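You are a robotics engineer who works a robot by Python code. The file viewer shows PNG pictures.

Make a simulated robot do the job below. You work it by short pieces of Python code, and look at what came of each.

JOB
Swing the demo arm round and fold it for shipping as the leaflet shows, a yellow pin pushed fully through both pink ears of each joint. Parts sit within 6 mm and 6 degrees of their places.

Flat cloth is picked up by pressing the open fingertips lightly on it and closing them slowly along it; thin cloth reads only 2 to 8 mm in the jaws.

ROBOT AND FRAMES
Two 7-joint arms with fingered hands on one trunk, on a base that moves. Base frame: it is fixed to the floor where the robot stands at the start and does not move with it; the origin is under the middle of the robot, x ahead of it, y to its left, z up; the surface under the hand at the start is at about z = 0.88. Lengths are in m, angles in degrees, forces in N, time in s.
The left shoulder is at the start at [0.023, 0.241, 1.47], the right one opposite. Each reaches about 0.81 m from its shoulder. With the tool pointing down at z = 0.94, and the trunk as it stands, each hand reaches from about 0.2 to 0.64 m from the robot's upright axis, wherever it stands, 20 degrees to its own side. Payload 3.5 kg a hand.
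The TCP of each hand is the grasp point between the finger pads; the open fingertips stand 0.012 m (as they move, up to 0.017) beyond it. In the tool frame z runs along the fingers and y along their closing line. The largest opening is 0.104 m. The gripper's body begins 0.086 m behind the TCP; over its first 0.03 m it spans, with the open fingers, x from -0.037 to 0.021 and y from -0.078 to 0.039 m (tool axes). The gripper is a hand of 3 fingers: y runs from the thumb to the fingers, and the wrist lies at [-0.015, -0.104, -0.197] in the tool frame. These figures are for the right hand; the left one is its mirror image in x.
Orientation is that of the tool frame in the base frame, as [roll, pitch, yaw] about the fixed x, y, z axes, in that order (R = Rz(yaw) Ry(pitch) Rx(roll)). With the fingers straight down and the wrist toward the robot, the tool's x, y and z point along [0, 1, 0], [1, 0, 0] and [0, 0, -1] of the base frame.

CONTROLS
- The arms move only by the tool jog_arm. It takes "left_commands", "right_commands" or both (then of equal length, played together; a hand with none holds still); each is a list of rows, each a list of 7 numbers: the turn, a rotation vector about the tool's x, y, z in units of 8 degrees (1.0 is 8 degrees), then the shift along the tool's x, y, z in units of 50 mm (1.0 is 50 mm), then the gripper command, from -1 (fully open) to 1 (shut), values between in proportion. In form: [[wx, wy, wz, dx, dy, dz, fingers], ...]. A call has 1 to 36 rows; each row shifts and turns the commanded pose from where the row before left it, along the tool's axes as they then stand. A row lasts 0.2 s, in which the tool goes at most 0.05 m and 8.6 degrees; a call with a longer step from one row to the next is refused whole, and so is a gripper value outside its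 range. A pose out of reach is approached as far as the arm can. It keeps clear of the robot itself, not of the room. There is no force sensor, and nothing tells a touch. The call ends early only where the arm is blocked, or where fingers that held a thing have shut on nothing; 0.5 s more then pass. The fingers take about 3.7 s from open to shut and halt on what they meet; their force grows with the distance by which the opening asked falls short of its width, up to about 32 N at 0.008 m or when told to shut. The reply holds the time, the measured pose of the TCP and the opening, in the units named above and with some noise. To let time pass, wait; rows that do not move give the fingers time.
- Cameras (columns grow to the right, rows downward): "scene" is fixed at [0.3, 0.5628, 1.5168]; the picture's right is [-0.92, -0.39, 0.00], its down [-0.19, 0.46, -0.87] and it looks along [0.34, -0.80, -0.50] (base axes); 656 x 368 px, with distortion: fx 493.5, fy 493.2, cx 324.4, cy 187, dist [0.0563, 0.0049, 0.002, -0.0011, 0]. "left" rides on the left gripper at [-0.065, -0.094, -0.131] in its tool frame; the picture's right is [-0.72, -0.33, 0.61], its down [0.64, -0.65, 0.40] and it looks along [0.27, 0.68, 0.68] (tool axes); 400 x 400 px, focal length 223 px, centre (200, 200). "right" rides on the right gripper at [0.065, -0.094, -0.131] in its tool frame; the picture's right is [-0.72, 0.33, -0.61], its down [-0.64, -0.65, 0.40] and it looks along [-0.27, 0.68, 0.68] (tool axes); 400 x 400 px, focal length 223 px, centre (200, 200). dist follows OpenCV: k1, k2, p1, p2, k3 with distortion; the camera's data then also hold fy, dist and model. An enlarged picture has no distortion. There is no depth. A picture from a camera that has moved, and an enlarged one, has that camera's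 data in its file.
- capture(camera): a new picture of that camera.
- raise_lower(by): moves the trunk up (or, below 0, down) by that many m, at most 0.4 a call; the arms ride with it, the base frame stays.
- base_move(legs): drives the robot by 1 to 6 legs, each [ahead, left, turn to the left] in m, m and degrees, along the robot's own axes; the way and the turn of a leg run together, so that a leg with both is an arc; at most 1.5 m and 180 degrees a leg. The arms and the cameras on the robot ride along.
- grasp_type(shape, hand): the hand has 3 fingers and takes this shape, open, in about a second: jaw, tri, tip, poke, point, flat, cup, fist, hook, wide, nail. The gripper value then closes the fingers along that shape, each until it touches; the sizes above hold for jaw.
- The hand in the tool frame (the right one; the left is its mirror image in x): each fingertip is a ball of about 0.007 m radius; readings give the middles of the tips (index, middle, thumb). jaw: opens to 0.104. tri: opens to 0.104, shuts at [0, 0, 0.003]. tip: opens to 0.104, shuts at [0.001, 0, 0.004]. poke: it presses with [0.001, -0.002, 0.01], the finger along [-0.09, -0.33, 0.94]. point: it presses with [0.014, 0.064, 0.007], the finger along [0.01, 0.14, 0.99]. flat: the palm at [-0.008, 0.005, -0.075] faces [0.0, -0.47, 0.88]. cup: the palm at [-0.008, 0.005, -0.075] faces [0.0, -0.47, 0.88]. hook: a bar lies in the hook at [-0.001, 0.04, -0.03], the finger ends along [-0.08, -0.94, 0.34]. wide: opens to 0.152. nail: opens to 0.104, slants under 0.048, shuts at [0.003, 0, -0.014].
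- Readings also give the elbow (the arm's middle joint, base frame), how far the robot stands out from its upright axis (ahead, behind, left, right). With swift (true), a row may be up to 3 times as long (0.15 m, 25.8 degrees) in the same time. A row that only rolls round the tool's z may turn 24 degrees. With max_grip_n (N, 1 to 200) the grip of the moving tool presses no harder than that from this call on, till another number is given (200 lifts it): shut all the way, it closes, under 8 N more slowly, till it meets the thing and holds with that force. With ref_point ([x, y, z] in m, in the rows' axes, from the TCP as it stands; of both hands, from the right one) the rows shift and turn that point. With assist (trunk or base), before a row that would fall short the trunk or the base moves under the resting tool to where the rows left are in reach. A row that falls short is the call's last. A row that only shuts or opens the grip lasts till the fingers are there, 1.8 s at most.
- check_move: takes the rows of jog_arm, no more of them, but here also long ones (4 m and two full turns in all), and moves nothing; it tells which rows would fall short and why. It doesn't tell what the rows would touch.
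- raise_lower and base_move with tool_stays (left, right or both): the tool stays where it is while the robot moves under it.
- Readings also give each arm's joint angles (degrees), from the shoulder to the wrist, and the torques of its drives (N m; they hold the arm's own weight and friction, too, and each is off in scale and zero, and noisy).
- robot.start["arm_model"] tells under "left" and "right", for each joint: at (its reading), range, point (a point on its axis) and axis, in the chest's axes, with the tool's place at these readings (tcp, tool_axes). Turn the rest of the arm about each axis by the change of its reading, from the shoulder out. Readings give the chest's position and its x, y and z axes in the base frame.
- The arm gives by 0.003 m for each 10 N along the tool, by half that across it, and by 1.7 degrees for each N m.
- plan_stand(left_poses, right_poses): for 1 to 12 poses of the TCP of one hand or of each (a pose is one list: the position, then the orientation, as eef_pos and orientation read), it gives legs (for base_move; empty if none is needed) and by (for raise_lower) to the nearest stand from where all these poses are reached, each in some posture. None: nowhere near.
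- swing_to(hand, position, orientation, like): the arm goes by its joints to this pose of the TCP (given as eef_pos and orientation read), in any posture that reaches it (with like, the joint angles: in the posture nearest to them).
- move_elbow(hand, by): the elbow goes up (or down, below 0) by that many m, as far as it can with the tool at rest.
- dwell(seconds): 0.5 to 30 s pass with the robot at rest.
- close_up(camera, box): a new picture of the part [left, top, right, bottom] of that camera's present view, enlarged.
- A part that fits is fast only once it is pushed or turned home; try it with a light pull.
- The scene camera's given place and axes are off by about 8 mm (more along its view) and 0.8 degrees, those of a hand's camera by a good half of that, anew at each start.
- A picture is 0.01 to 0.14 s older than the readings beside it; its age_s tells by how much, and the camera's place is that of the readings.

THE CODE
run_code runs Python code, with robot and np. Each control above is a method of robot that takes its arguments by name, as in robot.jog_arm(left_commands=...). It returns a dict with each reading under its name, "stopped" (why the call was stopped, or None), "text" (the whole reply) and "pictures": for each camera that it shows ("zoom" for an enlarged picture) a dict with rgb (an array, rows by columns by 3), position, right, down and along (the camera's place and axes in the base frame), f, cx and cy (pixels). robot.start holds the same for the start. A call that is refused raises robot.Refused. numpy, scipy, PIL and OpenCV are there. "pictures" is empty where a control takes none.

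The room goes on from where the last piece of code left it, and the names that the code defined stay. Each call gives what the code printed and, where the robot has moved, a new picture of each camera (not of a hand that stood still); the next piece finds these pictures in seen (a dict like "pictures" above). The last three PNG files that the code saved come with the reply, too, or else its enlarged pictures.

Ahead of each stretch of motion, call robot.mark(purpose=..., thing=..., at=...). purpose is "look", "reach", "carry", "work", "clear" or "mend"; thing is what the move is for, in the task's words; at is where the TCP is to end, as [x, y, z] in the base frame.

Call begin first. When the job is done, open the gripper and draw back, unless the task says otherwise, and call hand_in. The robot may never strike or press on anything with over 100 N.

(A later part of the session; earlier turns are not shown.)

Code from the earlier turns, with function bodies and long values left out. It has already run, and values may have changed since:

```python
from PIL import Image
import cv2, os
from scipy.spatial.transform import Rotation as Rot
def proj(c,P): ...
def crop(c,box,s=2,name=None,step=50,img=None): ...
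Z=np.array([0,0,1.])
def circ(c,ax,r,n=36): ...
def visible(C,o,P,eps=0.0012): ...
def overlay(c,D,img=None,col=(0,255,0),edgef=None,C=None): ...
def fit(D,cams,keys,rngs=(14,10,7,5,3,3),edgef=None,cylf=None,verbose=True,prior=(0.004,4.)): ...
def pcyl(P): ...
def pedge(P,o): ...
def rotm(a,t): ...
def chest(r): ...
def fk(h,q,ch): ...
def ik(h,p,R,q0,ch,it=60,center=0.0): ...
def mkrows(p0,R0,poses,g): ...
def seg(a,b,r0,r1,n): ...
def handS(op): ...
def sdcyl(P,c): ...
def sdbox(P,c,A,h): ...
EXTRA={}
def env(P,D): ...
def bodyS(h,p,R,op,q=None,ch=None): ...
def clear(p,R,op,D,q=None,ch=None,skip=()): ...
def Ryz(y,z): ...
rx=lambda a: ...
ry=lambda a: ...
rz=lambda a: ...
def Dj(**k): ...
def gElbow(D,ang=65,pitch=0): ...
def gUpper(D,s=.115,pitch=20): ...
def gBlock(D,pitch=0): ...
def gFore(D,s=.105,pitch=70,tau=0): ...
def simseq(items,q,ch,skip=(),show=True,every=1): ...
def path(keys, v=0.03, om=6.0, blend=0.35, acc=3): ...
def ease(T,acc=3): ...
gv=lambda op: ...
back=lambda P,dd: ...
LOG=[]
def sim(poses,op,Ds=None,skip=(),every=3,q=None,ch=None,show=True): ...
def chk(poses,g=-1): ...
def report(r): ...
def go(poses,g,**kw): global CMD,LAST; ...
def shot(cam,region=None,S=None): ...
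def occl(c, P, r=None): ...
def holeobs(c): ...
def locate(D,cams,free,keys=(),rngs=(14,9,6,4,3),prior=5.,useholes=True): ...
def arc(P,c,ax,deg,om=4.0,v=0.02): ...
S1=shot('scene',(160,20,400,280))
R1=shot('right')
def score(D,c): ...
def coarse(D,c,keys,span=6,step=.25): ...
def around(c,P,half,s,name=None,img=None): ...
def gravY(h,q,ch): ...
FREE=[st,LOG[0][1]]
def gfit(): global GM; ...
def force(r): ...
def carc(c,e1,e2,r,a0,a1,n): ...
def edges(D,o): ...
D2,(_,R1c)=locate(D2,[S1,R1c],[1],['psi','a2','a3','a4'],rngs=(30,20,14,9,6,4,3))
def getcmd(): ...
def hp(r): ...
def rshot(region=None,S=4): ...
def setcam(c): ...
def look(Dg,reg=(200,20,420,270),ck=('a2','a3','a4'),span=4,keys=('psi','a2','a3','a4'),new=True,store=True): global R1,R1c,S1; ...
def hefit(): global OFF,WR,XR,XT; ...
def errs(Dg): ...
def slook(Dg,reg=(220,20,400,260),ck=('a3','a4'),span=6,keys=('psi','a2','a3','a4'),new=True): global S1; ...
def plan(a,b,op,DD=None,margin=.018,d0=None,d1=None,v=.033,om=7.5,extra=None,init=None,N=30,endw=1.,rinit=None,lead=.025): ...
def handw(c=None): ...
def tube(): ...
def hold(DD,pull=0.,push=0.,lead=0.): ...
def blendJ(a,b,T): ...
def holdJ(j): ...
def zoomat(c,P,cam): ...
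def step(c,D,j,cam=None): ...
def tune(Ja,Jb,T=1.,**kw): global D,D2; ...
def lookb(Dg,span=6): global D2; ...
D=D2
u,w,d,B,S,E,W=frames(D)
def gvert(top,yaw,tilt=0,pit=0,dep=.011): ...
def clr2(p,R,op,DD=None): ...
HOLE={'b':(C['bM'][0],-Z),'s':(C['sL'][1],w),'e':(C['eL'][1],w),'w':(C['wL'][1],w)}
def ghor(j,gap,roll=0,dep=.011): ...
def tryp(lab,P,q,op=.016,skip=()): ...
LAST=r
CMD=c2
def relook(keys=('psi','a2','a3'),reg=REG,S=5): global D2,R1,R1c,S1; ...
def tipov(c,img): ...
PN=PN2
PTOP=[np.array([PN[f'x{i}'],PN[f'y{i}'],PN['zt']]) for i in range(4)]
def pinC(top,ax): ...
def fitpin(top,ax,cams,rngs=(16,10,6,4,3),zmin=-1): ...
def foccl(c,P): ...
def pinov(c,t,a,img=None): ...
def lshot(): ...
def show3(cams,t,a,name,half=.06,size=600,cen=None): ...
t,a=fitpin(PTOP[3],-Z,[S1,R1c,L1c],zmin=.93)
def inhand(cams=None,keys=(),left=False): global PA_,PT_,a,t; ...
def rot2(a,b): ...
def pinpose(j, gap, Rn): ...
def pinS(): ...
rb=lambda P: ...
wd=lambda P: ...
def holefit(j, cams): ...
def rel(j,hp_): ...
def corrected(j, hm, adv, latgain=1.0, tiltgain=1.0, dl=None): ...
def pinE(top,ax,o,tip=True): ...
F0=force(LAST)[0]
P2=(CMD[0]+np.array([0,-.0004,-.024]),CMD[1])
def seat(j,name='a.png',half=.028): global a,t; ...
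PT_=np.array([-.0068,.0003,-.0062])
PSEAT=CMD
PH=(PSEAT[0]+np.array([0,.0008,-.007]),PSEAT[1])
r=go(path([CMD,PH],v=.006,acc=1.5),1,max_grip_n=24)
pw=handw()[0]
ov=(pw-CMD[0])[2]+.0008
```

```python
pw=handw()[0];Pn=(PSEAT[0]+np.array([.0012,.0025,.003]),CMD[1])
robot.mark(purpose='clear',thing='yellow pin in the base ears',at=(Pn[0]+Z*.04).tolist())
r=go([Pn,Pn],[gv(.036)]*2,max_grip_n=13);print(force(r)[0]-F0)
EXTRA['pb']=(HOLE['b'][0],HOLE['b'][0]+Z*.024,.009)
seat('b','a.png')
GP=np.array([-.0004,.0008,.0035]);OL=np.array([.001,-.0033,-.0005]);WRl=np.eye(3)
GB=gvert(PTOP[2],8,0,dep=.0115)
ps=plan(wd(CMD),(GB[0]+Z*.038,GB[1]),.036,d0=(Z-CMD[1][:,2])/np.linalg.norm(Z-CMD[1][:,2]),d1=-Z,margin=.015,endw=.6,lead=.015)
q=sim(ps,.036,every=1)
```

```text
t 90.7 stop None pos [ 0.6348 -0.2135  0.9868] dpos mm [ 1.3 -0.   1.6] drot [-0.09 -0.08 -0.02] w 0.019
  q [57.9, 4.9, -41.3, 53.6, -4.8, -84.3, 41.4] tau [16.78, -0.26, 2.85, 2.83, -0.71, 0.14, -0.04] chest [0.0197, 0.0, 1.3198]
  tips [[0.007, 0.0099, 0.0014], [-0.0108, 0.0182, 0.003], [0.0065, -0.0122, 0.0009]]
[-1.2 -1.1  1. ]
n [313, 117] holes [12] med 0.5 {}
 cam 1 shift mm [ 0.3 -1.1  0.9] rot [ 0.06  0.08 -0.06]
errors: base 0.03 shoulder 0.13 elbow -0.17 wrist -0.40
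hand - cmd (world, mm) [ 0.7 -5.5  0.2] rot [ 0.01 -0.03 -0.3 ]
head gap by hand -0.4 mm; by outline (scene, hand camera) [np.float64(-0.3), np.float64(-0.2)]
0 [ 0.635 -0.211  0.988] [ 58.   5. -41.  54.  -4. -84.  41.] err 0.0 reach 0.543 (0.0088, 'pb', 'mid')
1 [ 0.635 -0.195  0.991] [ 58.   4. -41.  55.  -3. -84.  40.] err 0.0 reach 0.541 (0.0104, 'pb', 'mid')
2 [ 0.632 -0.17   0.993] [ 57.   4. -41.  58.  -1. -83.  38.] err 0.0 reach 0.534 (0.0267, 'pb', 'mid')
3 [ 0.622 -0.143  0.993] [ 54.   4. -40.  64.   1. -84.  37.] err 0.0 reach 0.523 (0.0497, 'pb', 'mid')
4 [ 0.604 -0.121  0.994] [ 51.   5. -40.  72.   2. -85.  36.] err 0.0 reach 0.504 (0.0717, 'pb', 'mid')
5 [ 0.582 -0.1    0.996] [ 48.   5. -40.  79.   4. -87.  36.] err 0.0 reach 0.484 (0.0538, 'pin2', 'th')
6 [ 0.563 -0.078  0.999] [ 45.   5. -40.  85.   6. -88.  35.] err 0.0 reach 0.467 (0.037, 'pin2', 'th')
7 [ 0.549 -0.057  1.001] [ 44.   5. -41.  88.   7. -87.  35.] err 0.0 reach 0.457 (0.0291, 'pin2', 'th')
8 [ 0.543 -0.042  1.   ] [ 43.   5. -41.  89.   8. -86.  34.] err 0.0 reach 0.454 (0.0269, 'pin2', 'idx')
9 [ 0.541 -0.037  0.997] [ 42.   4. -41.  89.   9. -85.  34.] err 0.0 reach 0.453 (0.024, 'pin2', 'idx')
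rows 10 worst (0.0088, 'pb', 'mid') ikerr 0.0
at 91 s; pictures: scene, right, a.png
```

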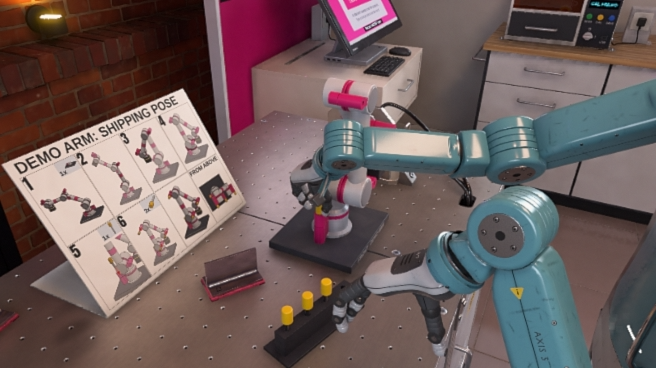

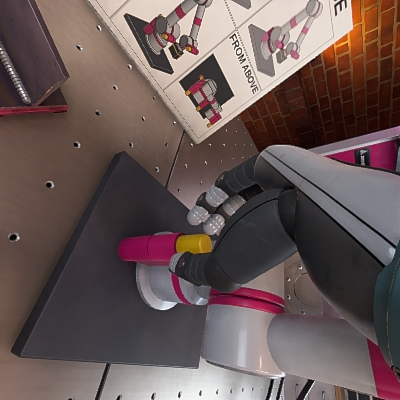

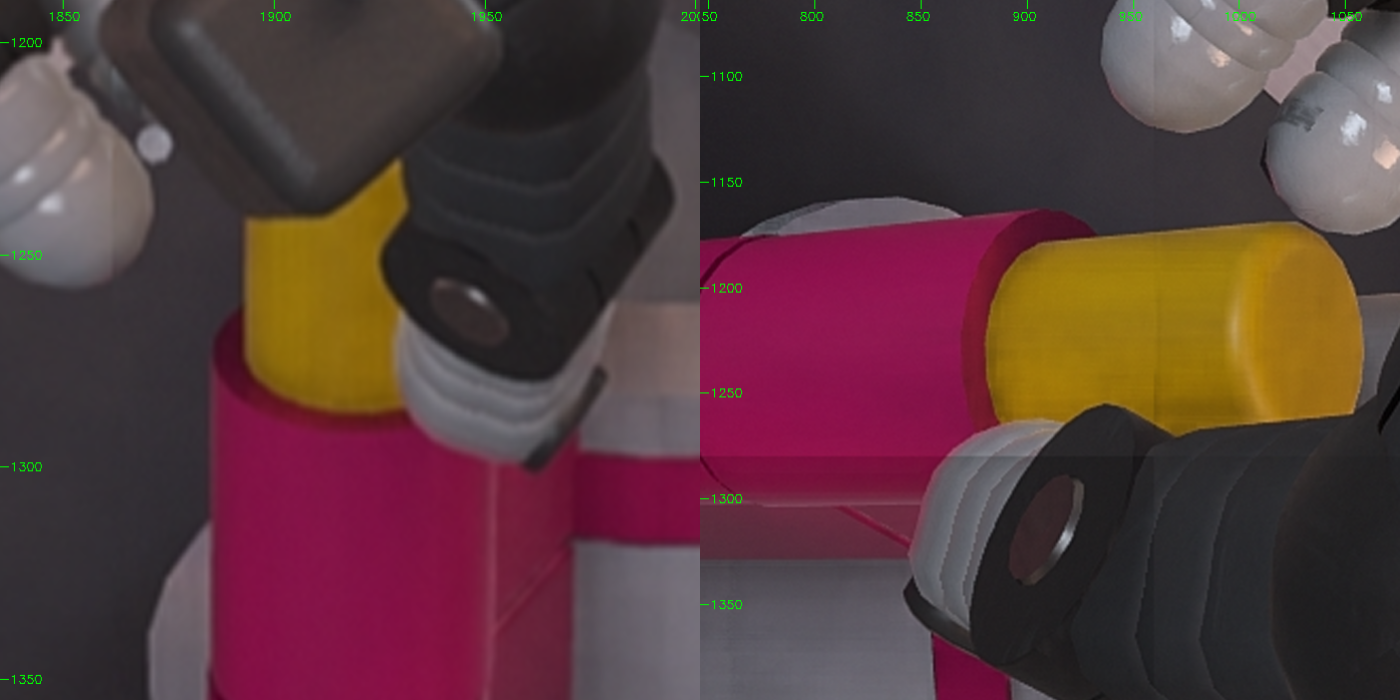

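```python
n=len(ps);ps=[(P[0]+Z*.016*np.sin(np.pi*((i+1)/n)**.6),P[1]) for i,P in enumerate(ps)]
robot.mark(purpose='reach',thing='yellow pin (for the shoulder joint)',at=rb(GB)[0].tolist())
r=go([rb(P) for P in ps],gv(.036));FREE.append(LOG[-1][1]);gfit()
relook(keys=());L1c=lshot()
PN2=fit(PN,[S1,R1c,L1c],['x0','y0','x1','y1','x2','y2'],rngs=(6,4,3,2),edgef=pedge,cylf=pcyl)
crop(S1,(1600,1100,2400,2000),1,'b.png',100,tipov(S1,overlay(S1,PN2,edgef=pedge,C=pcyl(PN2))))
PT_=GP-np.array([0,0,.0115]);PA_=Z.copy();INRACK=[0,1]
for roll in(-100,-115,100):
    tg=pinpose('s',.007,ghor('s',0,roll)[1])
    ps=plan((GB[0]+Z*.06,GB[1]),tg,.012,d1=w,extra=pinS(),margin=.025,endw=.4)
    print('roll',roll);q=sim(ps,.012,every=3);p2=path([tg,pinpose('s',-.058,tg[1])]);q=sim(p2,.012,q=q,every=10);chk([rb(P) for P in ps+p2],1)
INRACK=[0,1,2]
```

```text
t 93.2 stop None pos [ 0.5376 -0.0337  0.9985] dpos mm [-2.   0.1  1.2] drot [ 0.1   0.01 -0.1 ] w 0.0358
  q [42.3, 4.7, -41.7, 89.8, 8.7, -85.2, 34.9] tau [13.12, -1.95, 3.41, 3.23, -0.27, 0.65, 0.03] chest [0.0196, -0.0001, 1.3197]
  tips [[0.0062, 0.0251, 0.0033], [-0.0118, 0.0248, 0.0032], [0.0001, -0.0268, 0.0031]]
n [253, 9] holes [41] med 0.35 {}
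 cam 1 shift mm [1.5 0.6 0.5] rot [-0.05  0.14 -0.04]
errors: base 0.03 shoulder 0.13 elbow -0.17 wrist -0.40
hand - cmd (world, mm) [-0.1 -3.6 -0.1] rot [ 0.08 -0.08 -0.2 ]
n [34] holes [19] med 0.09 {}
 cam 0 shift mm [ 1.2 -1.3  1.3] rot [-0.1   0.15 -0.15]
489 med 0.48 {'x0': 0.573, 'y0': 0.047, 'x1': 0.5572, 'y1': 0.0049, 'x2': 0.5414, 'y2': -0.0372}
roll -100
0 [ 0.539 -0.041  1.019] [ 44.   5. -41.  92.  10. -88.  33.] err 0.0 reach 0.443 (0.0496, 'pin1', 'idx')
3 [ 0.523 -0.084  1.019] [ 40.  16. -47. 105.   6. -85.  26.] err 0.0 reach 0.398 (0.081, 'pin1', 'idx')
6 [ 0.502 -0.135  1.015] [ 34.  31. -53. 118.  -1. -75.  18.] err 0.0 reach 0.348 (0.0839, 'rack', 'idx')
9 [ 0.48  -0.186  1.008] [ 28.  47. -57. 125. -13. -58.  13.] err 0.0 reach 0.319 (0.0808, 'S', 'mid')
12 [ 0.466 -0.239  1.004] [ 18.  61. -56. 124. -36. -38.  19.] err 0.0 reach 0.324 (0.0711, 'S', 'mid')
15 [ 0.463 -0.295  1.003] [  4.  68. -45. 114. -87. -23.  52.] err 0.0001 reach 0.364 (0.0552, 'table', 'cam')
18 [ 0.469 -0.321  1.003] [  10.   72.  -51.  105. -119.  -28.   77.] err 0.0 reach 0.399 (0.0482, 'table', 'cam')
rows 19 worst (0.0482, 'table', 'cam') ikerr 0.0001
0 [ 0.475 -0.321  1.003] [  11.   71.  -52.  104. -120.  -27.   78.] err 0.0 reach 0.402 (0.0482, 'table', 'cam')
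4 [ 0.534 -0.325  1.003] [  25.   65.  -58.   93. -131.  -24.   92.] err 0.0 reach 0.44 (0.0052, 'S', 'mid')
rows 5 worst (0.0052, 'S', 'mid') ikerr 0.0
every row is in reach
roll -115
0 [ 0.539 -0.041  1.019] [ 44.   5. -41.  92.  10. -88.  33.] err 0.0 reach 0.444 (0.0494, 'pin1', 'idx')
3 [ 0.524 -0.08   1.019] [ 42.  14. -47. 103.   8. -87.  25.] err 0.0 reach 0.406 (0.0774, 'pin1', 'idx')
6 [ 0.505 -0.127  1.017] [ 38.  27. -53. 115.   4. -81.  15.] err 0.0 reach 0.361 (0.0826, 'rack', 'idx')
9 [ 0.485 -0.174  1.014] [ 34.  41. -58. 124.  -3. -70.   7.] err 0.0 reach 0.323 (0.0866, 'S', 'mid')
12 [ 0.469 -0.22   1.01 ] [ 29.  56. -62. 128. -15. -54.   2.] err 0.0 reach 0.308 (0.0727, 'S', 'mid')
15 [ 0.462 -0.268  1.007] [ 23.  68. -62. 124. -35. -35.   5.] err 0.0 reach 0.323 (0.0743, 'S', 'mid')
18 [ 0.465 -0.312  1.004] [ 12.  74. -52. 115. -78. -19.  31.] err 0.0001 reach 0.362 (0.0736, 'S', 'mid')
20 [ 0.469 -0.321  1.004] [ 12.  74. -53. 111. -96. -18.  45.] err 0.0 reach 0.377 (0.07, 'S', 'mid')
rows 21 worst (0.0494, 'pin1', 'idx') ikerr 0.0001
0 [ 0.475 -0.321  1.004] [ 14.  73. -53. 110. -97. -17.  46.] err 0.0 reach 0.381 (0.064, 'S', 'mid')
4 [ 0.534 -0.325  1.004] [  28.   67.  -59.   99. -112.  -12.   63.] err 0.0 reach 0.42 (0.005, 'S', 'mid')
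rows 5 worst (0.005, 'S', 'mid') ikerr 0.0001
every row is in reach
roll 100
0 [ 0.539 -0.041  1.019] [ 43.   5. -40.  93.   9. -88.  35.] err 0.0 reach 0.442 (0.0499, 'pin1', 'idx')
3 [ 0.526 -0.079  1.02 ] [ 31.  12. -35. 108.   2. -81.  47.] err 0.0 reach 0.39 (0.0817, 'pin1', 'idx')
6 [ 0.511 -0.126  1.018] [ 15.  16. -28. 118.  -9. -69.  63.] err 0.0 reach 0.348 (0.0824, 'S', 'mid')
9 [ 0.493 -0.172  1.015] [ -1.  13. -19. 122. -24. -53.  81.] err 0.0 reach 0.331 (0.0598, 'S', 'mid')
12 [ 0.477 -0.218  1.011] [-12.   1.  -8. 121. -40. -36. 100.] err 0.0 reach 0.338 (0.0633, 'S', 'idx')
15 [ 0.467 -0.266  1.008] [-15. -18.   6. 115. -59. -18. 122.] err 0.0 reach 0.359 (0.071, 'S', 'idx')
18 [ 0.465 -0.311  1.005] [-11. -22.  11. 109. -91. -21. 168.] err 0.0001 reach 0.385 (0.0735, 'sL', 'idx')
20 [ 0.469 -0.319  1.004] [ -9. -20.   9. 107. -90. -27. 172.] err 0.0029 reach 0.391 (0.0701, 'S', 'th')
rows 21 worst (0.0499, 'pin1', 'idx') ikerr 0.0029
0 [ 0.475 -0.32   1.004] [ -8. -20.   9. 106. -90. -27. 172.] err 0.0027 reach 0.395 (0.0641, 'S', 'th')
4 [ 0.534 -0.323  1.004] [  3. -17.  11.  95. -90. -29. 172.] err 0.0023 reach 0.434 (0.0052, 'S', 'th')
rows 5 worst (0.0052, 'S', 'th') ikerr 0.0027
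right hand would fall short: row 20 (row 20: the arm would meet the robot's body; short by 0.004 m and 2.0 degrees; another posture of the arm reaches the last pose; with assist the robot looks for a place from which the rows are in reach)
at 93 s; pictures: scene, right, b.png
```

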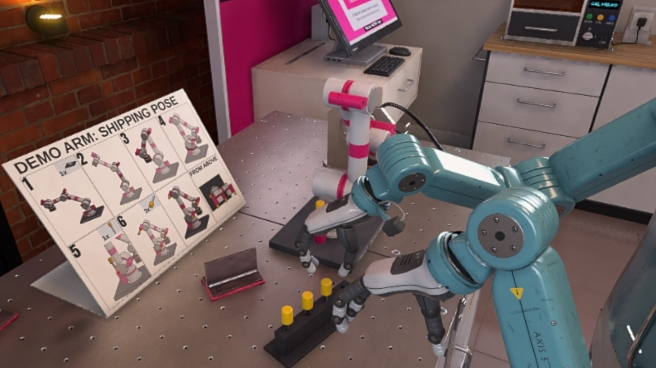

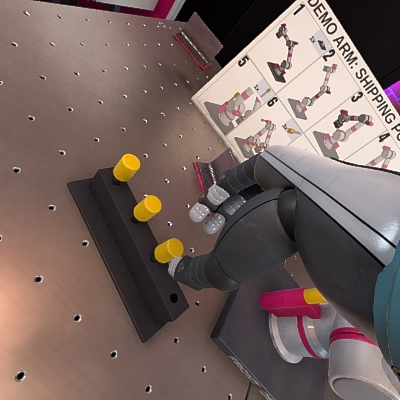

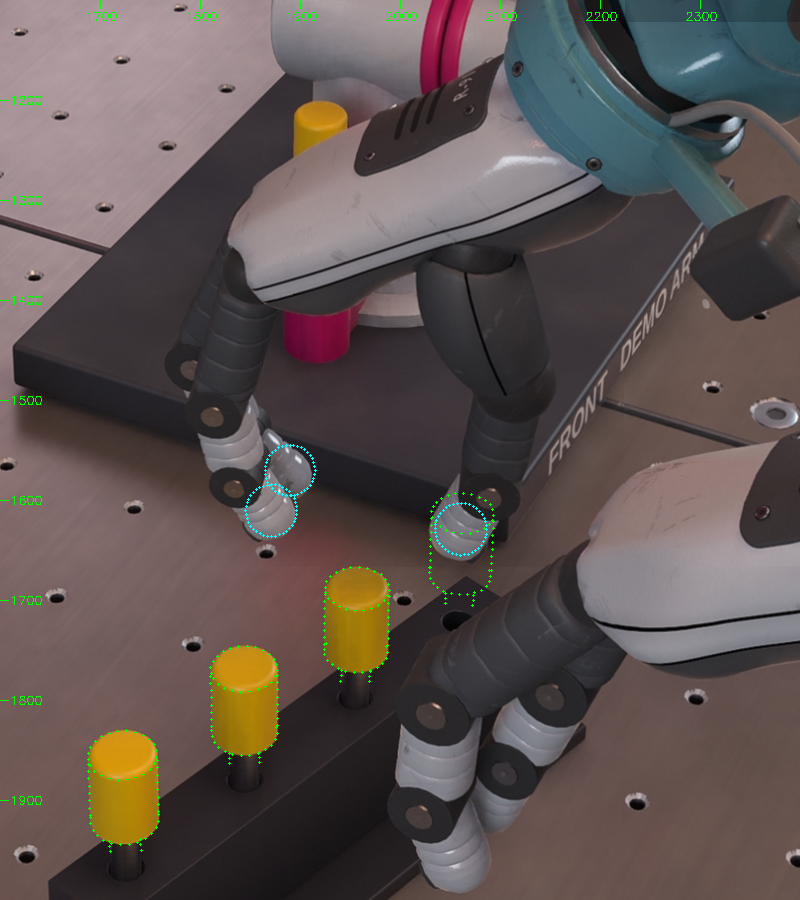

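```python
def pick(i,Gp):
    global t,a,PT_,PA_,INRACK
    ps=path([CMD,rb(Gp)],v=.014)
    r=go(ps+[ps[-1]],list(np.linspace(gv(.036),gv(.028),len(ps)))+[1],max_grip_n=12)
    relook(keys=());L1c=lshot()
    t,a=fitpin(PTOP[i],-Z,[S1,R1c,L1c],zmin=.93);pw,Rw=handw();PT_,PA_=(t-pw)@Rw,a@Rw
    show3([S1,R1c,L1c],t,a,'a.png',.04,cen=t+a*.012);INRACK=[k for k in INRACK if k!=i]
OL=np.array([.0003,-.0035,-.0002])
pick(2,GB)
```

```text
t 96.4 stop None pos [ 0.5411 -0.0359  0.9607] dpos mm [ 0.8 -2.3  1.7] drot [ 0.11 -0.09 -0.1 ] w 0.0086
  q [39.6, 4.8, -42.6, 85.7, 7.0, -78.9, 35.4] tau [12.51, -2.49, 3.2, 2.93, -0.26, 0.48, 0.01] chest [0.0195, 0.0, 1.3197]
  tips [[0.0058, 0.0132, 0.0034], [-0.0104, 0.0099, 0.0048], [-0.0006, -0.0146, 0.0026]]
n [323, 0] holes [32] med 0.5 {}
 cam 1 shift mm [0.3 1.5 0.3] rot [-0.14  0.07  0.03]
errors: base 0.03 shoulder 0.13 elbow -0.17 wrist -0.40
hand - cmd (world, mm) [ 0.6 -4.3  0.3] rot [ 0.13 -0.14 -0.23]
n [33] holes [18] med 0.09 {}
 cam 0 shift mm [ 1.2 -1.4  1.4] rot [-0.09  0.15 -0.14]
pin fit n [55, 42, 44] med 0.43 sd [0.09 0.05 0.11 0.27 0.19] top [ 0.5407 -0.038   0.9669] ax [ 0.0119  0.0106 -0.9999] | in tool top [-0.2 -0.2 -7.6] ax [0.0069 0.0106 0.9999]
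at 96 s; pictures: scene, right, a.png
```

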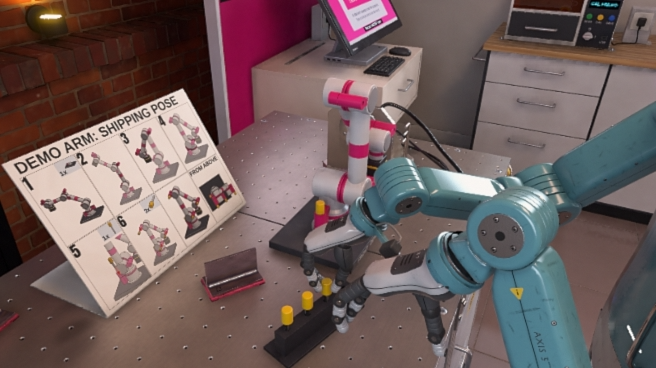

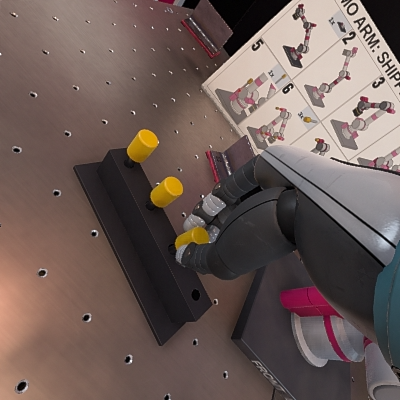

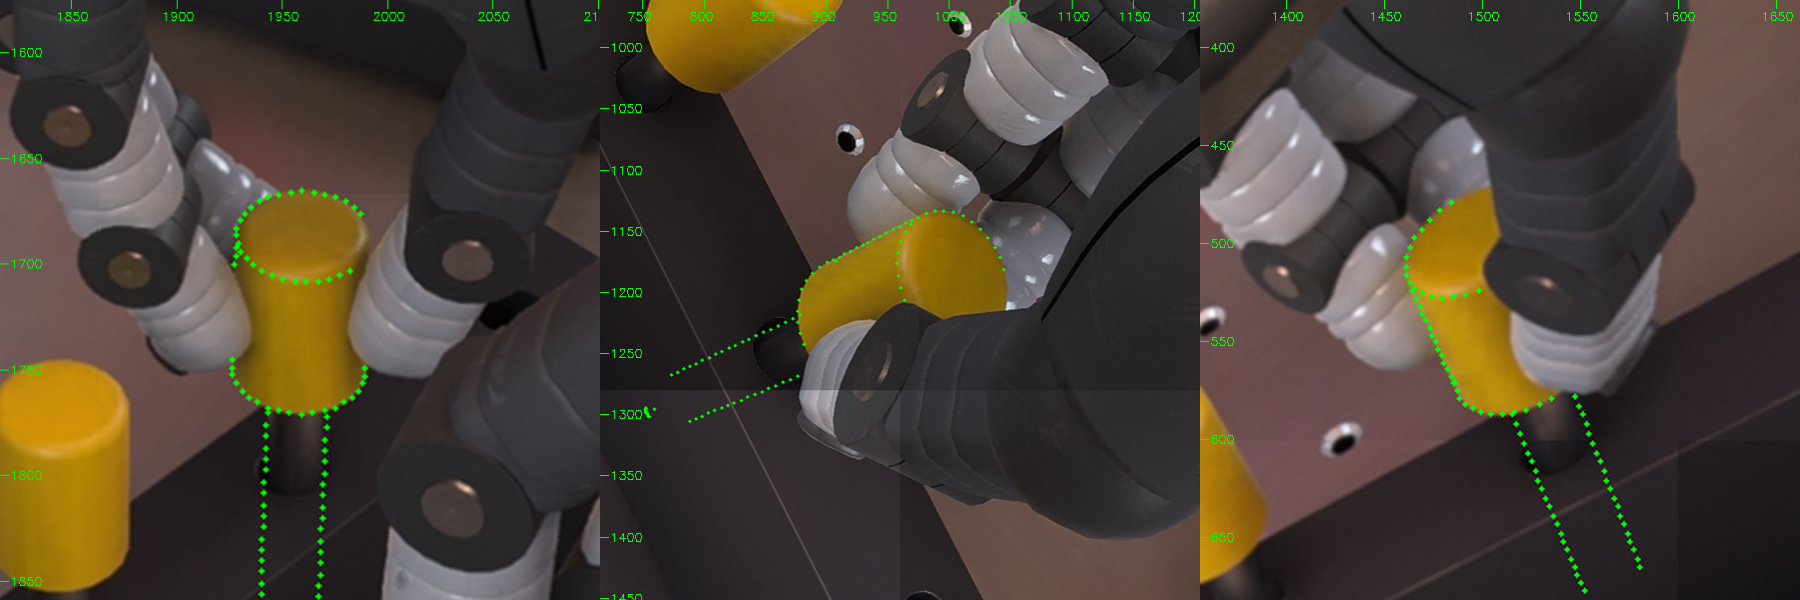

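```python
def retime(keys,v=.028,om=7.5,acc=3):
    L=[max(((np.linalg.norm(b[0]-a[0])/v)**4+(np.degrees(Rot.from_matrix(a[1].T@b[1]).magnitude())/om)**4)**.25,1e-6) for a,b in zip(keys,keys[1:])];cum=np.r_[0,np.cumsum(L)];out=[]
    for s in ease(cum[-1],acc)*cum[-1]:
        i=int(np.clip(np.searchsorted(cum,s)-1,0,len(L)-1));f=(s-cum[i])/L[i];a,b=keys[i],keys[i+1]
        out.append((a[0]*(1-f)+b[0]*f,a[1]@Rot.from_rotvec(Rot.from_matrix(a[1].T@b[1]).as_rotvec()*f).as_matrix()))
    return out
def carry(j,roll,gap=.009):
    c0=wd(CMD);up=(c0[0]+Z*.046,c0[1]);tg=pinpose(j,gap,ghor(j,0,roll)[1])
    ps=retime([c0,up]+plan(up,tg,.012,d0=Z,d1=w,extra=pinS(),margin=.022,endw=.5,lead=.012,v=.008,om=2))
    q=sim(ps,.012,every=4);p2=path([tg,pinpose(j,-.058,tg[1])]);sim(p2,.012,q=q,every=10);chk([rb(P) for P in ps+p2],1)
    S_=pinS();print('pin clearance',[int(1000*(np.min(list(env(S_[:,:3]@P[1].T+P[0],D).values()),0)-S_[:,3]).min()) for P in ps]);return ps,p2[-1]
PA_=(PA_+Z)/np.linalg.norm(PA_+Z)
ps,pe=carry('s',-100)
```

```text
0 [ 0.541 -0.037  0.965] [ 40.   5. -42.  86.   8. -80.  35.] err 0.0 reach 0.463 (0.0152, 'pin1', 'idx')
4 [ 0.529 -0.072  1.008] [ 40.  13. -45. 101.   6. -84.  28.] err 0.0 reach 0.415 (0.0649, 'pin1', 'idx')
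8 [ 0.501 -0.14   1.006] [ 33.  32. -53. 118.  -3. -73.  18.] err 0.0 reach 0.35 (0.0776, 'rack', 'idx')
12 [ 0.474 -0.208  1.005] [ 24.  52. -58. 126. -21. -52.  14.] err 0.0 reach 0.317 (0.0726, 'S', 'mid')
16 [ 0.462 -0.277  1.005] [  9.  67. -49. 119. -65. -27.  35.] err 0.0 reach 0.346 (0.0622, 'table', 'cam')
20 [ 0.466 -0.32   1.003] [  10.   72.  -52.  106. -117.  -29.   75.] err 0.0 reach 0.397 (0.0476, 'table', 'cam')
rows 21 worst (0.0152, 'pin1', 'idx') ikerr 0.0001
0 [ 0.473 -0.32   1.003] [  12.   71.  -53.  105. -118.  -28.   76.] err 0.0 reach 0.401 (0.0476, 'table', 'cam')
4 [ 0.533 -0.324  1.003] [  25.   65.  -58.   93. -129.  -24.   90.] err 0.0 reach 0.44 (0.0054, 'S', 'mid')
rows 5 worst (0.0054, 'S', 'mid') ikerr 0.0
every row is in reach
pin clearance [-15, -15, 5, 7, 9, 13, 26, 44, 43, 47, 52, 45, 32, 24, 21, 19, 17, 15, 13, 10, 8]
at 96 s; pictures: scene
```

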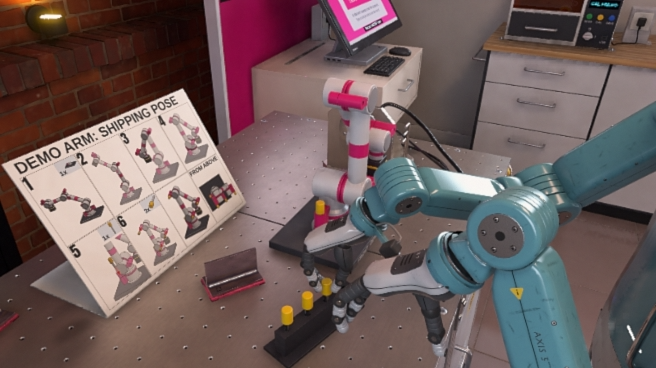

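```python
def carry(j,roll,gap=.009,bump=.022,show=False):
    c0=wd(CMD);up=(c0[0]+Z*.054,c0[1]);tg=pinpose(j,gap,ghor(j,0,roll)[1])
    pp=plan(up,tg,.012,d0=Z,d1=w,extra=pinS(),margin=.024,endw=.5,lead=.012,v=.008,om=2);n=len(pp)
    pp=[(P[0]+Z*bump*np.sin(np.pi*((i+1)/n)**.55)**1.5,P[1]) for i,P in enumerate(pp[:-1])]+[tg]
    ps=retime([c0,up]+pp)
    q=sim(ps,.012,every=4,show=show);p2=path([tg,pinpose(j,-.058,tg[1])]);sim(p2,.012,q=q,every=10,show=show);chk([rb(P) for P in ps+p2],1)
    S_=pinS();print('pin clearance',[int(1000*(np.min(list(env(S_[:,:3]@P[1].T+P[0],D).values()),0)-S_[:,3]).min()) for P in ps]);return ps,p2[-1]
ps,pe=carry('s',-100)
robot.mark(purpose='carry',thing='yellow pin to the shoulder joint',at=rb(ps[-1])[0].tolist())
r=go([rb(P) for P in ps],1);FREE.append(LOG[-1][1]);gfit();F0=force(r)[0];print(F0)
cams=inhand();hm=holefit('s',cams);rel('s',hm);show3(cams,t,a,'a.png',.06,800,cen=t+a*.05)
crop(R1,(0,400,1800,2000),.7,'b.png',200,overlay(R1c,D))
```

```text
rows 22 worst (0.0151, 'pin1', 'idx') ikerr 0.0001
rows 5 worst (0.0054, 'S', 'mid') ikerr 0.0
every row is in reach
pin clearance [-15, -15, 4, 24, 32, 37, 43, 53, 67, 73, 62, 48, 36, 27, 24, 22, 20, 18, 15, 13, 10, 8]
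t 101.1 stop None pos [ 0.4656 -0.3155  1.0044] dpos mm [-0.6  0.8  0.7] drot [-0.29  0.21  0.19] w 0.009
  q [15.1, 72.5, -58.1, 106.3, -112.8, -29.3, 71.4] tau [6.05, 8.29, 5.26, 1.47, -0.06, -0.94, -0.02] chest [0.0188, 0.0003, 1.3195]
  tips [[0.0058, 0.0132, 0.0034], [-0.0109, 0.0095, 0.003], [-0.0006, -0.0146, 0.0026]]
[ 3.1  0.1 -0.9]
n [466, 388] holes [6] med 0.52 {}
 cam 1 shift mm [0.6 1.7 1.3] rot [0.12 0.29 0.04]
errors: base 0.03 shoulder 0.13 elbow -0.17 wrist -0.40
hand - cmd (world, mm) [ 1.3 -1.8  0.4] rot [-0.09  0.41 -0.24]
pin fit n [93, 98] med 0.43 sd [0.08 0.07 0.04 0.05 0.06] top [ 0.4598 -0.3168  1.0039] ax [ 0.9951 -0.0975 -0.0156] | in tool top [ 0.   0.8 -7.7] ax [ 0.0172 -0.0229  0.9996]
mouth shift [-0.34 -0.17  0.04] [77, 77] 0.01
tip gap 8.0 mm, head gap 66.0 mm tip off [ 0.01  0.12 -1.06] at mouth [-0.01 -0.16 -1.19] tilt [ 0.06  0.89 -1.97]
at 101 s; pictures: scene, right, a.png, b.png
```

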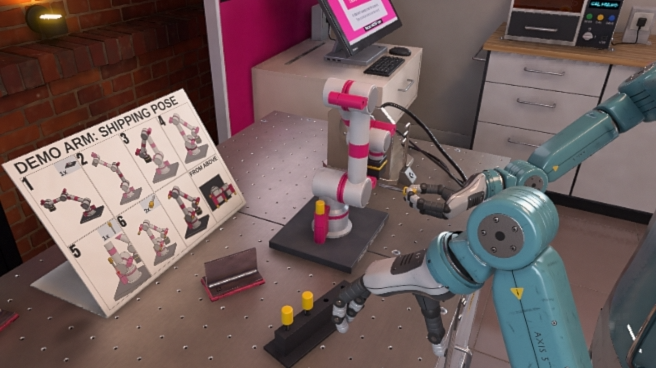

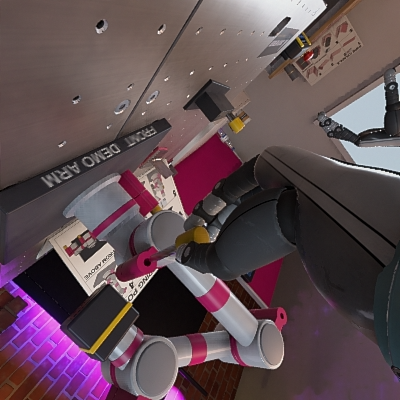

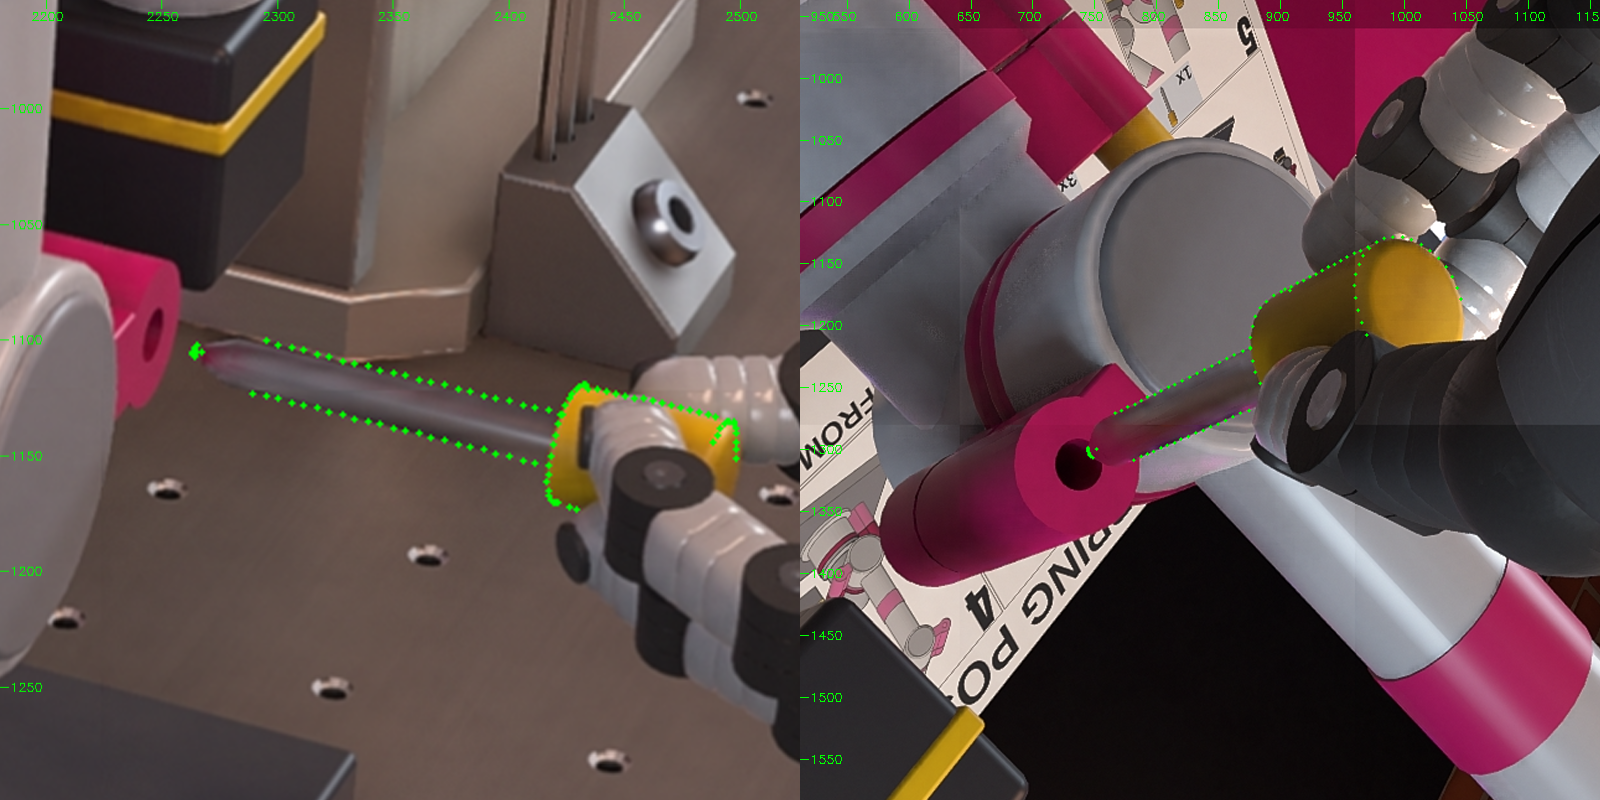

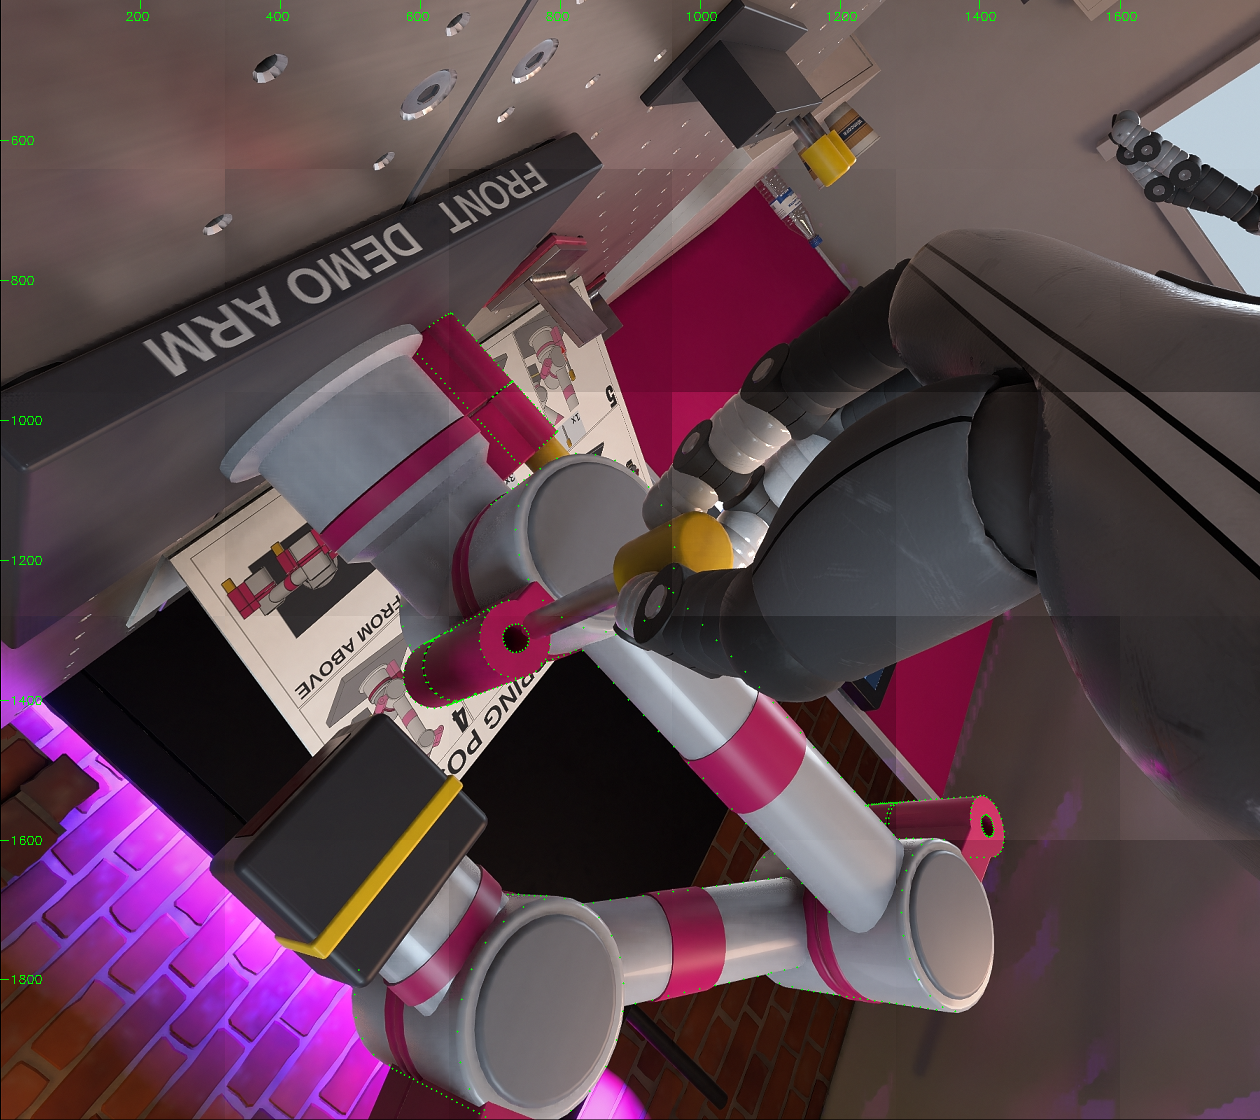

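```python
step(R1c,D,'s','right')
def feed(j,hm,gap,depth):
    ax=HOLE[j][1];P1=corrected(j,hm,gap-.004)
    ds=np.r_[0,.003,.006,.010,np.arange(.016,depth+.004-.002,.008),depth+.004]
    robot.mark(purpose='work',thing='yellow pin into the %s ears'%{'s':'shoulder','e':'elbow','w':'wrist'}[j],at=(P1[0]+ax*.062).tolist())
    r=go([(P1[0]+ax*x,P1[1]) for x in ds],1);print('force',force(r)[0]-F0)
feed('s',hm,.008,.030)
cams=inhand();hm=holefit('s',cams);rel('s',hm);show3(cams,t,a,'a.png',.05,800,cen=t+a*.035)
```

```text
s sens mm/deg -0.75 angle by two outlines [0.25, 0.33]
t 102.9 stop None pos [ 0.5045 -0.32    1.0037] dpos mm [0.6 1.4 0.1] drot [0.17 0.13 0.01] w 0.009
  q [24.3, 68.7, -62.4, 97.4, -125.6, -28.5, 86.4] tau [7.07, 7.43, 6.18, 1.18, 0.21, -0.8, -0.07] chest [0.0189, 0.0004, 1.3194]
  tips [[0.0058, 0.0132, 0.0034], [-0.0109, 0.0095, 0.003], [-0.0006, -0.0146, 0.0026]]
force [ 2.2  0.4 -0.5]
n [458, 315] holes [3] med 0.56 {}
 cam 1 shift mm [-0.3  0.4  1.4] rot [0.11 0.35 0.03]
errors: base 0.03 shoulder 0.13 elbow -0.17 wrist -0.40
hand - cmd (world, mm) [ 0.9 -3.  -0.2] rot [ 0.31  0.52 -0.17]
pin fit n [73, 59] med 0.53 sd [0.08 0.08 0.05 0.13 0.38] top [ 0.4971 -0.3235  1.003 ] ax [ 0.9989 -0.0449  0.0152] | in tool top [ 0.2  0.7 -7.6] ax [-0.003 -0.009  1.   ]
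mouth shift [-0.34 -0.27  0.04] [60, 61] 0.46
tip gap -29.8 mm, head gap 28.2 mm tip off [0.01 0.23 0.51] at mouth [-0.02 -0.32  0.06] tilt [-0.05 -0.87  1.05]
at 103 s; pictures: scene, right, a.png
```

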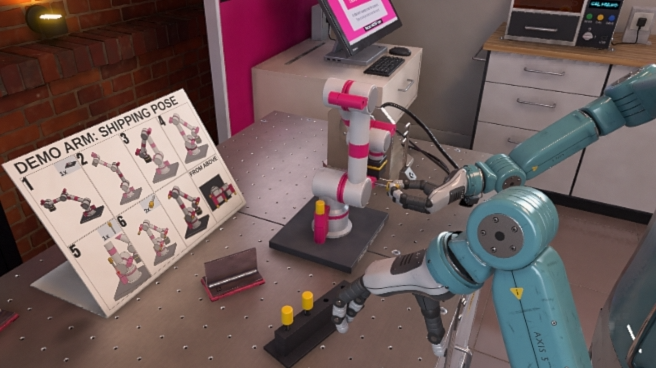

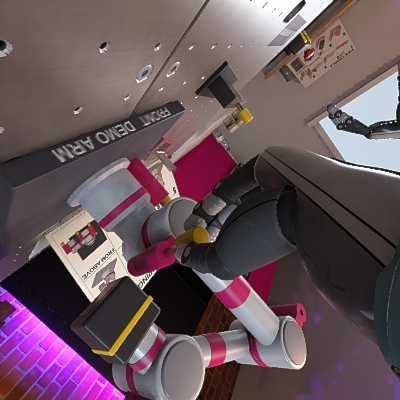

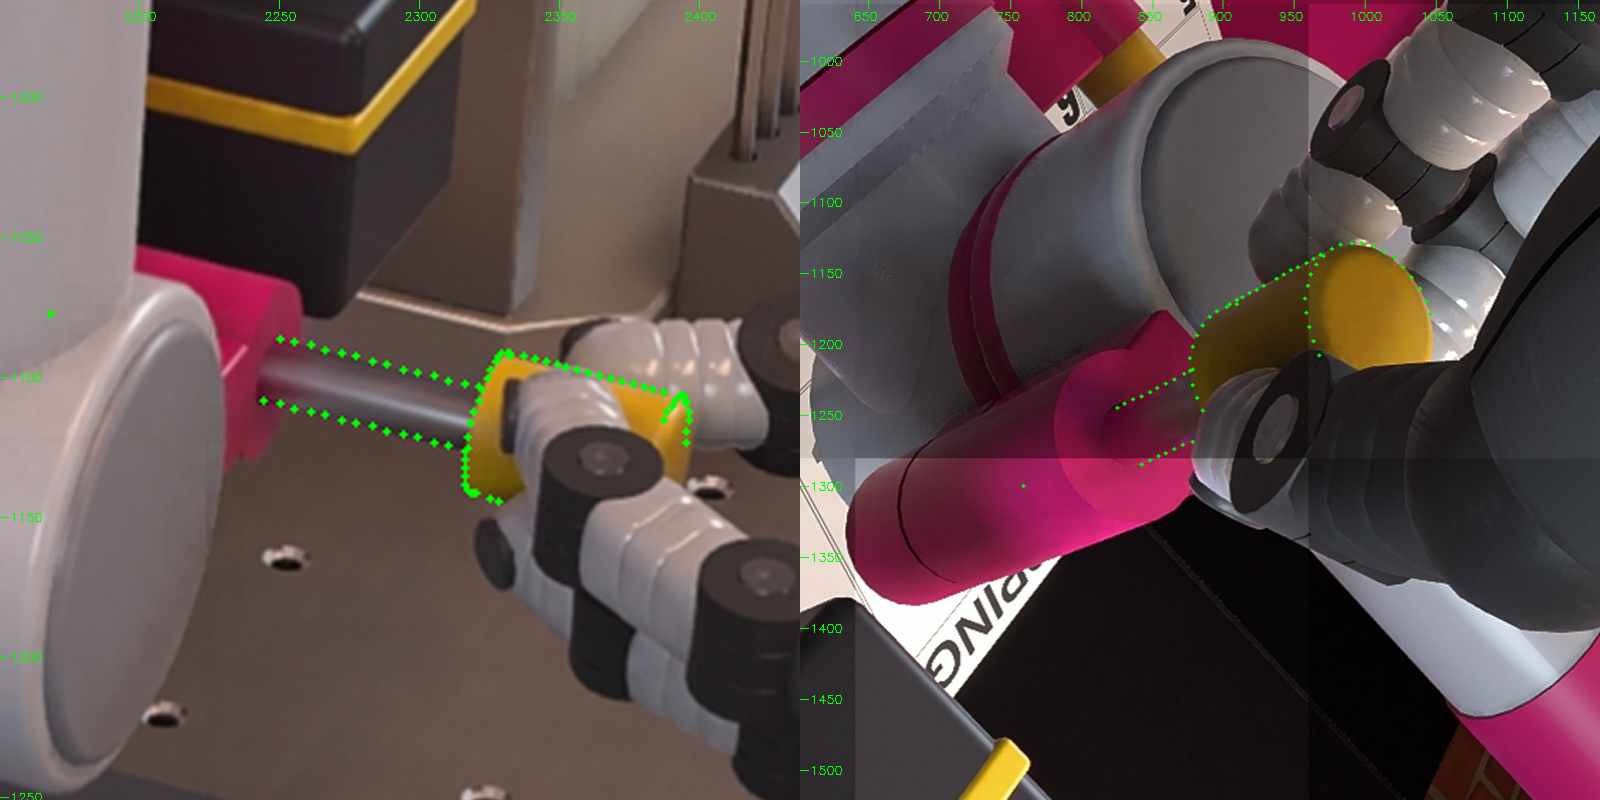

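```python
HOLE['s']=(hm,w);F1=force(LAST)[0]
P2=(CMD[0]+w*.0335+np.array([0,.0006,.0005]),CMD[1])
r=go(path([CMD,P2],v=.008,acc=2),1,max_grip_n=14);print(force(r)[0]-F1)
seat('s')
```

```text
t 104.3 stop None pos [ 0.5334 -0.3216  1.0044] dpos mm [-3.9  1.3  0.3] drot [ 0.17  0.13 -0.09] w 0.0096
  q [30.9, 65.0, -65.5, 91.3, -130.5, -27.2, 93.1] tau [10.72, 6.04, 7.76, 0.49, 0.42, -0.8, -0.11] chest [0.0182, 0.0005, 1.3203]
  tips [[0.005, 0.0106, 0.0033], [-0.0109, 0.0095, 0.003], [-0.0006, -0.0146, 0.0026]]
[ 7.2  0.8 -0.3]
n [435, 250] holes [2] med 0.5 {}
 cam 1 shift mm [0.4 0.5 0.5] rot [0.06 0.18 0.13]
errors: base 0.03 shoulder 0.13 elbow -0.17 wrist -0.40
hand - cmd (world, mm) [-2.5 -2.2 -0.7] rot [ 0.35  0.36 -0.11]
head gap by hand -1.9 mm; by outline (scene, hand camera) [np.float64(-0.7), np.float64(-1.3)]
at 104 s; pictures: scene, right, a.png
```

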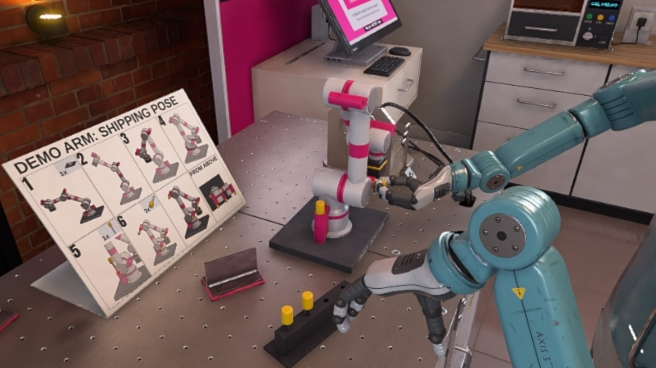

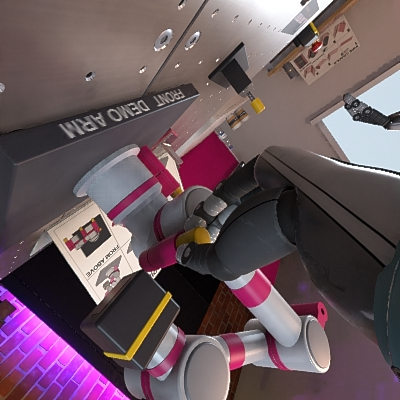

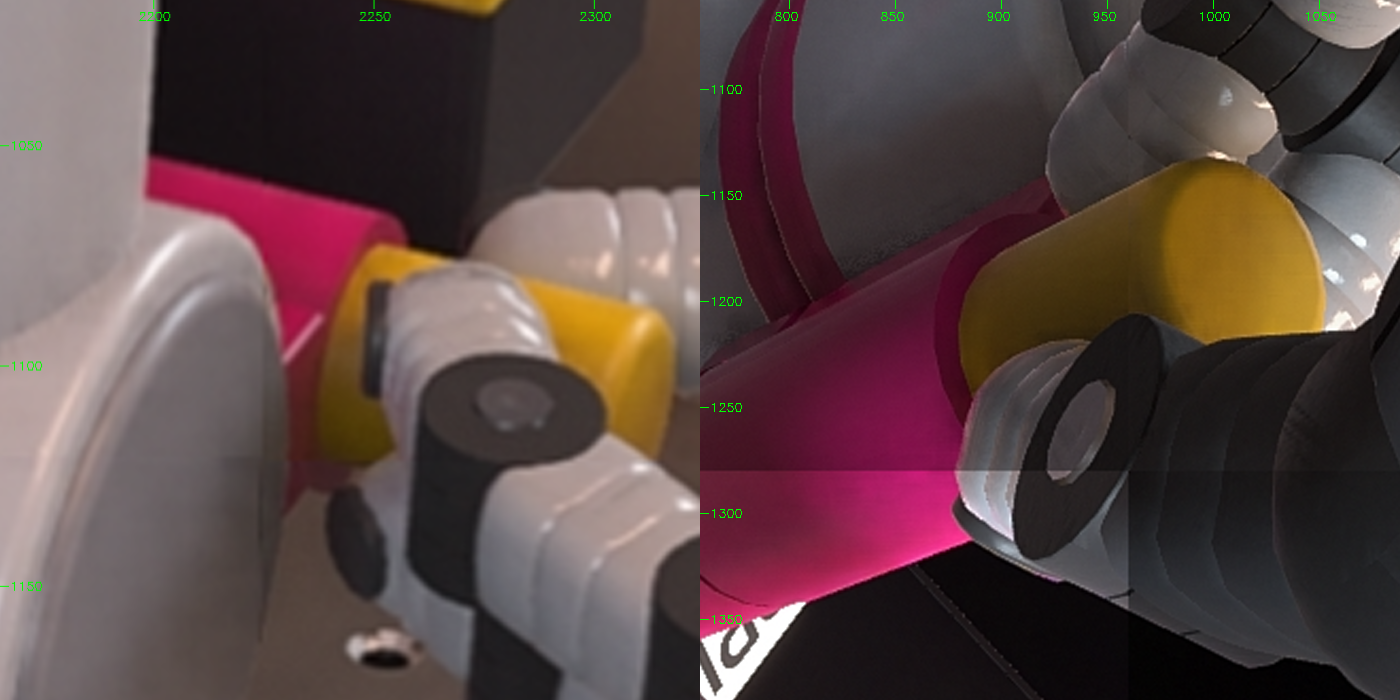

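```python
PSEAT=CMD
r=go(path([CMD,(CMD[0]-w*.0065,CMD[1])],v=.006,acc=1.5),1);print(force(r)[0]-F1,force(r)[0]-F0)
seat('s')
```

```text
t 105.2 stop None pos [ 0.5313 -0.3227  1.0043] dpos mm [ 0.5 -0.2  0.2] drot [0.27 0.13 0.01] w 0.0095
  q [29.8, 65.7, -64.9, 92.4, -129.6, -27.4, 91.9] tau [7.61, 7.49, 6.12, 1.15, 0.22, -0.99, -0.07] chest [0.0195, 0.0003, 1.3213]
  tips [[0.005, 0.0106, 0.0033], [-0.0109, 0.0095, 0.003], [-0.0006, -0.0146, 0.0026]]
[-3.1 -1.   1.2] [-0.9 -0.6  0.7]
n [450, 252] holes [1] med 0.52 {}
 cam 1 shift mm [-0.2  1.3 -0.5] rot [0.09 0.19 0.16]
errors: base 0.03 shoulder 0.13 elbow -0.17 wrist -0.40
hand - cmd (world, mm) [ 0.3 -2.6 -0.9] rot [ 0.37  0.32 -0.1 ]
head gap by hand 1.8 mm; by outline (scene, hand camera) [np.float64(2.7), np.float64(1.4)]
at 105 s; pictures: scene, right, a.png
```

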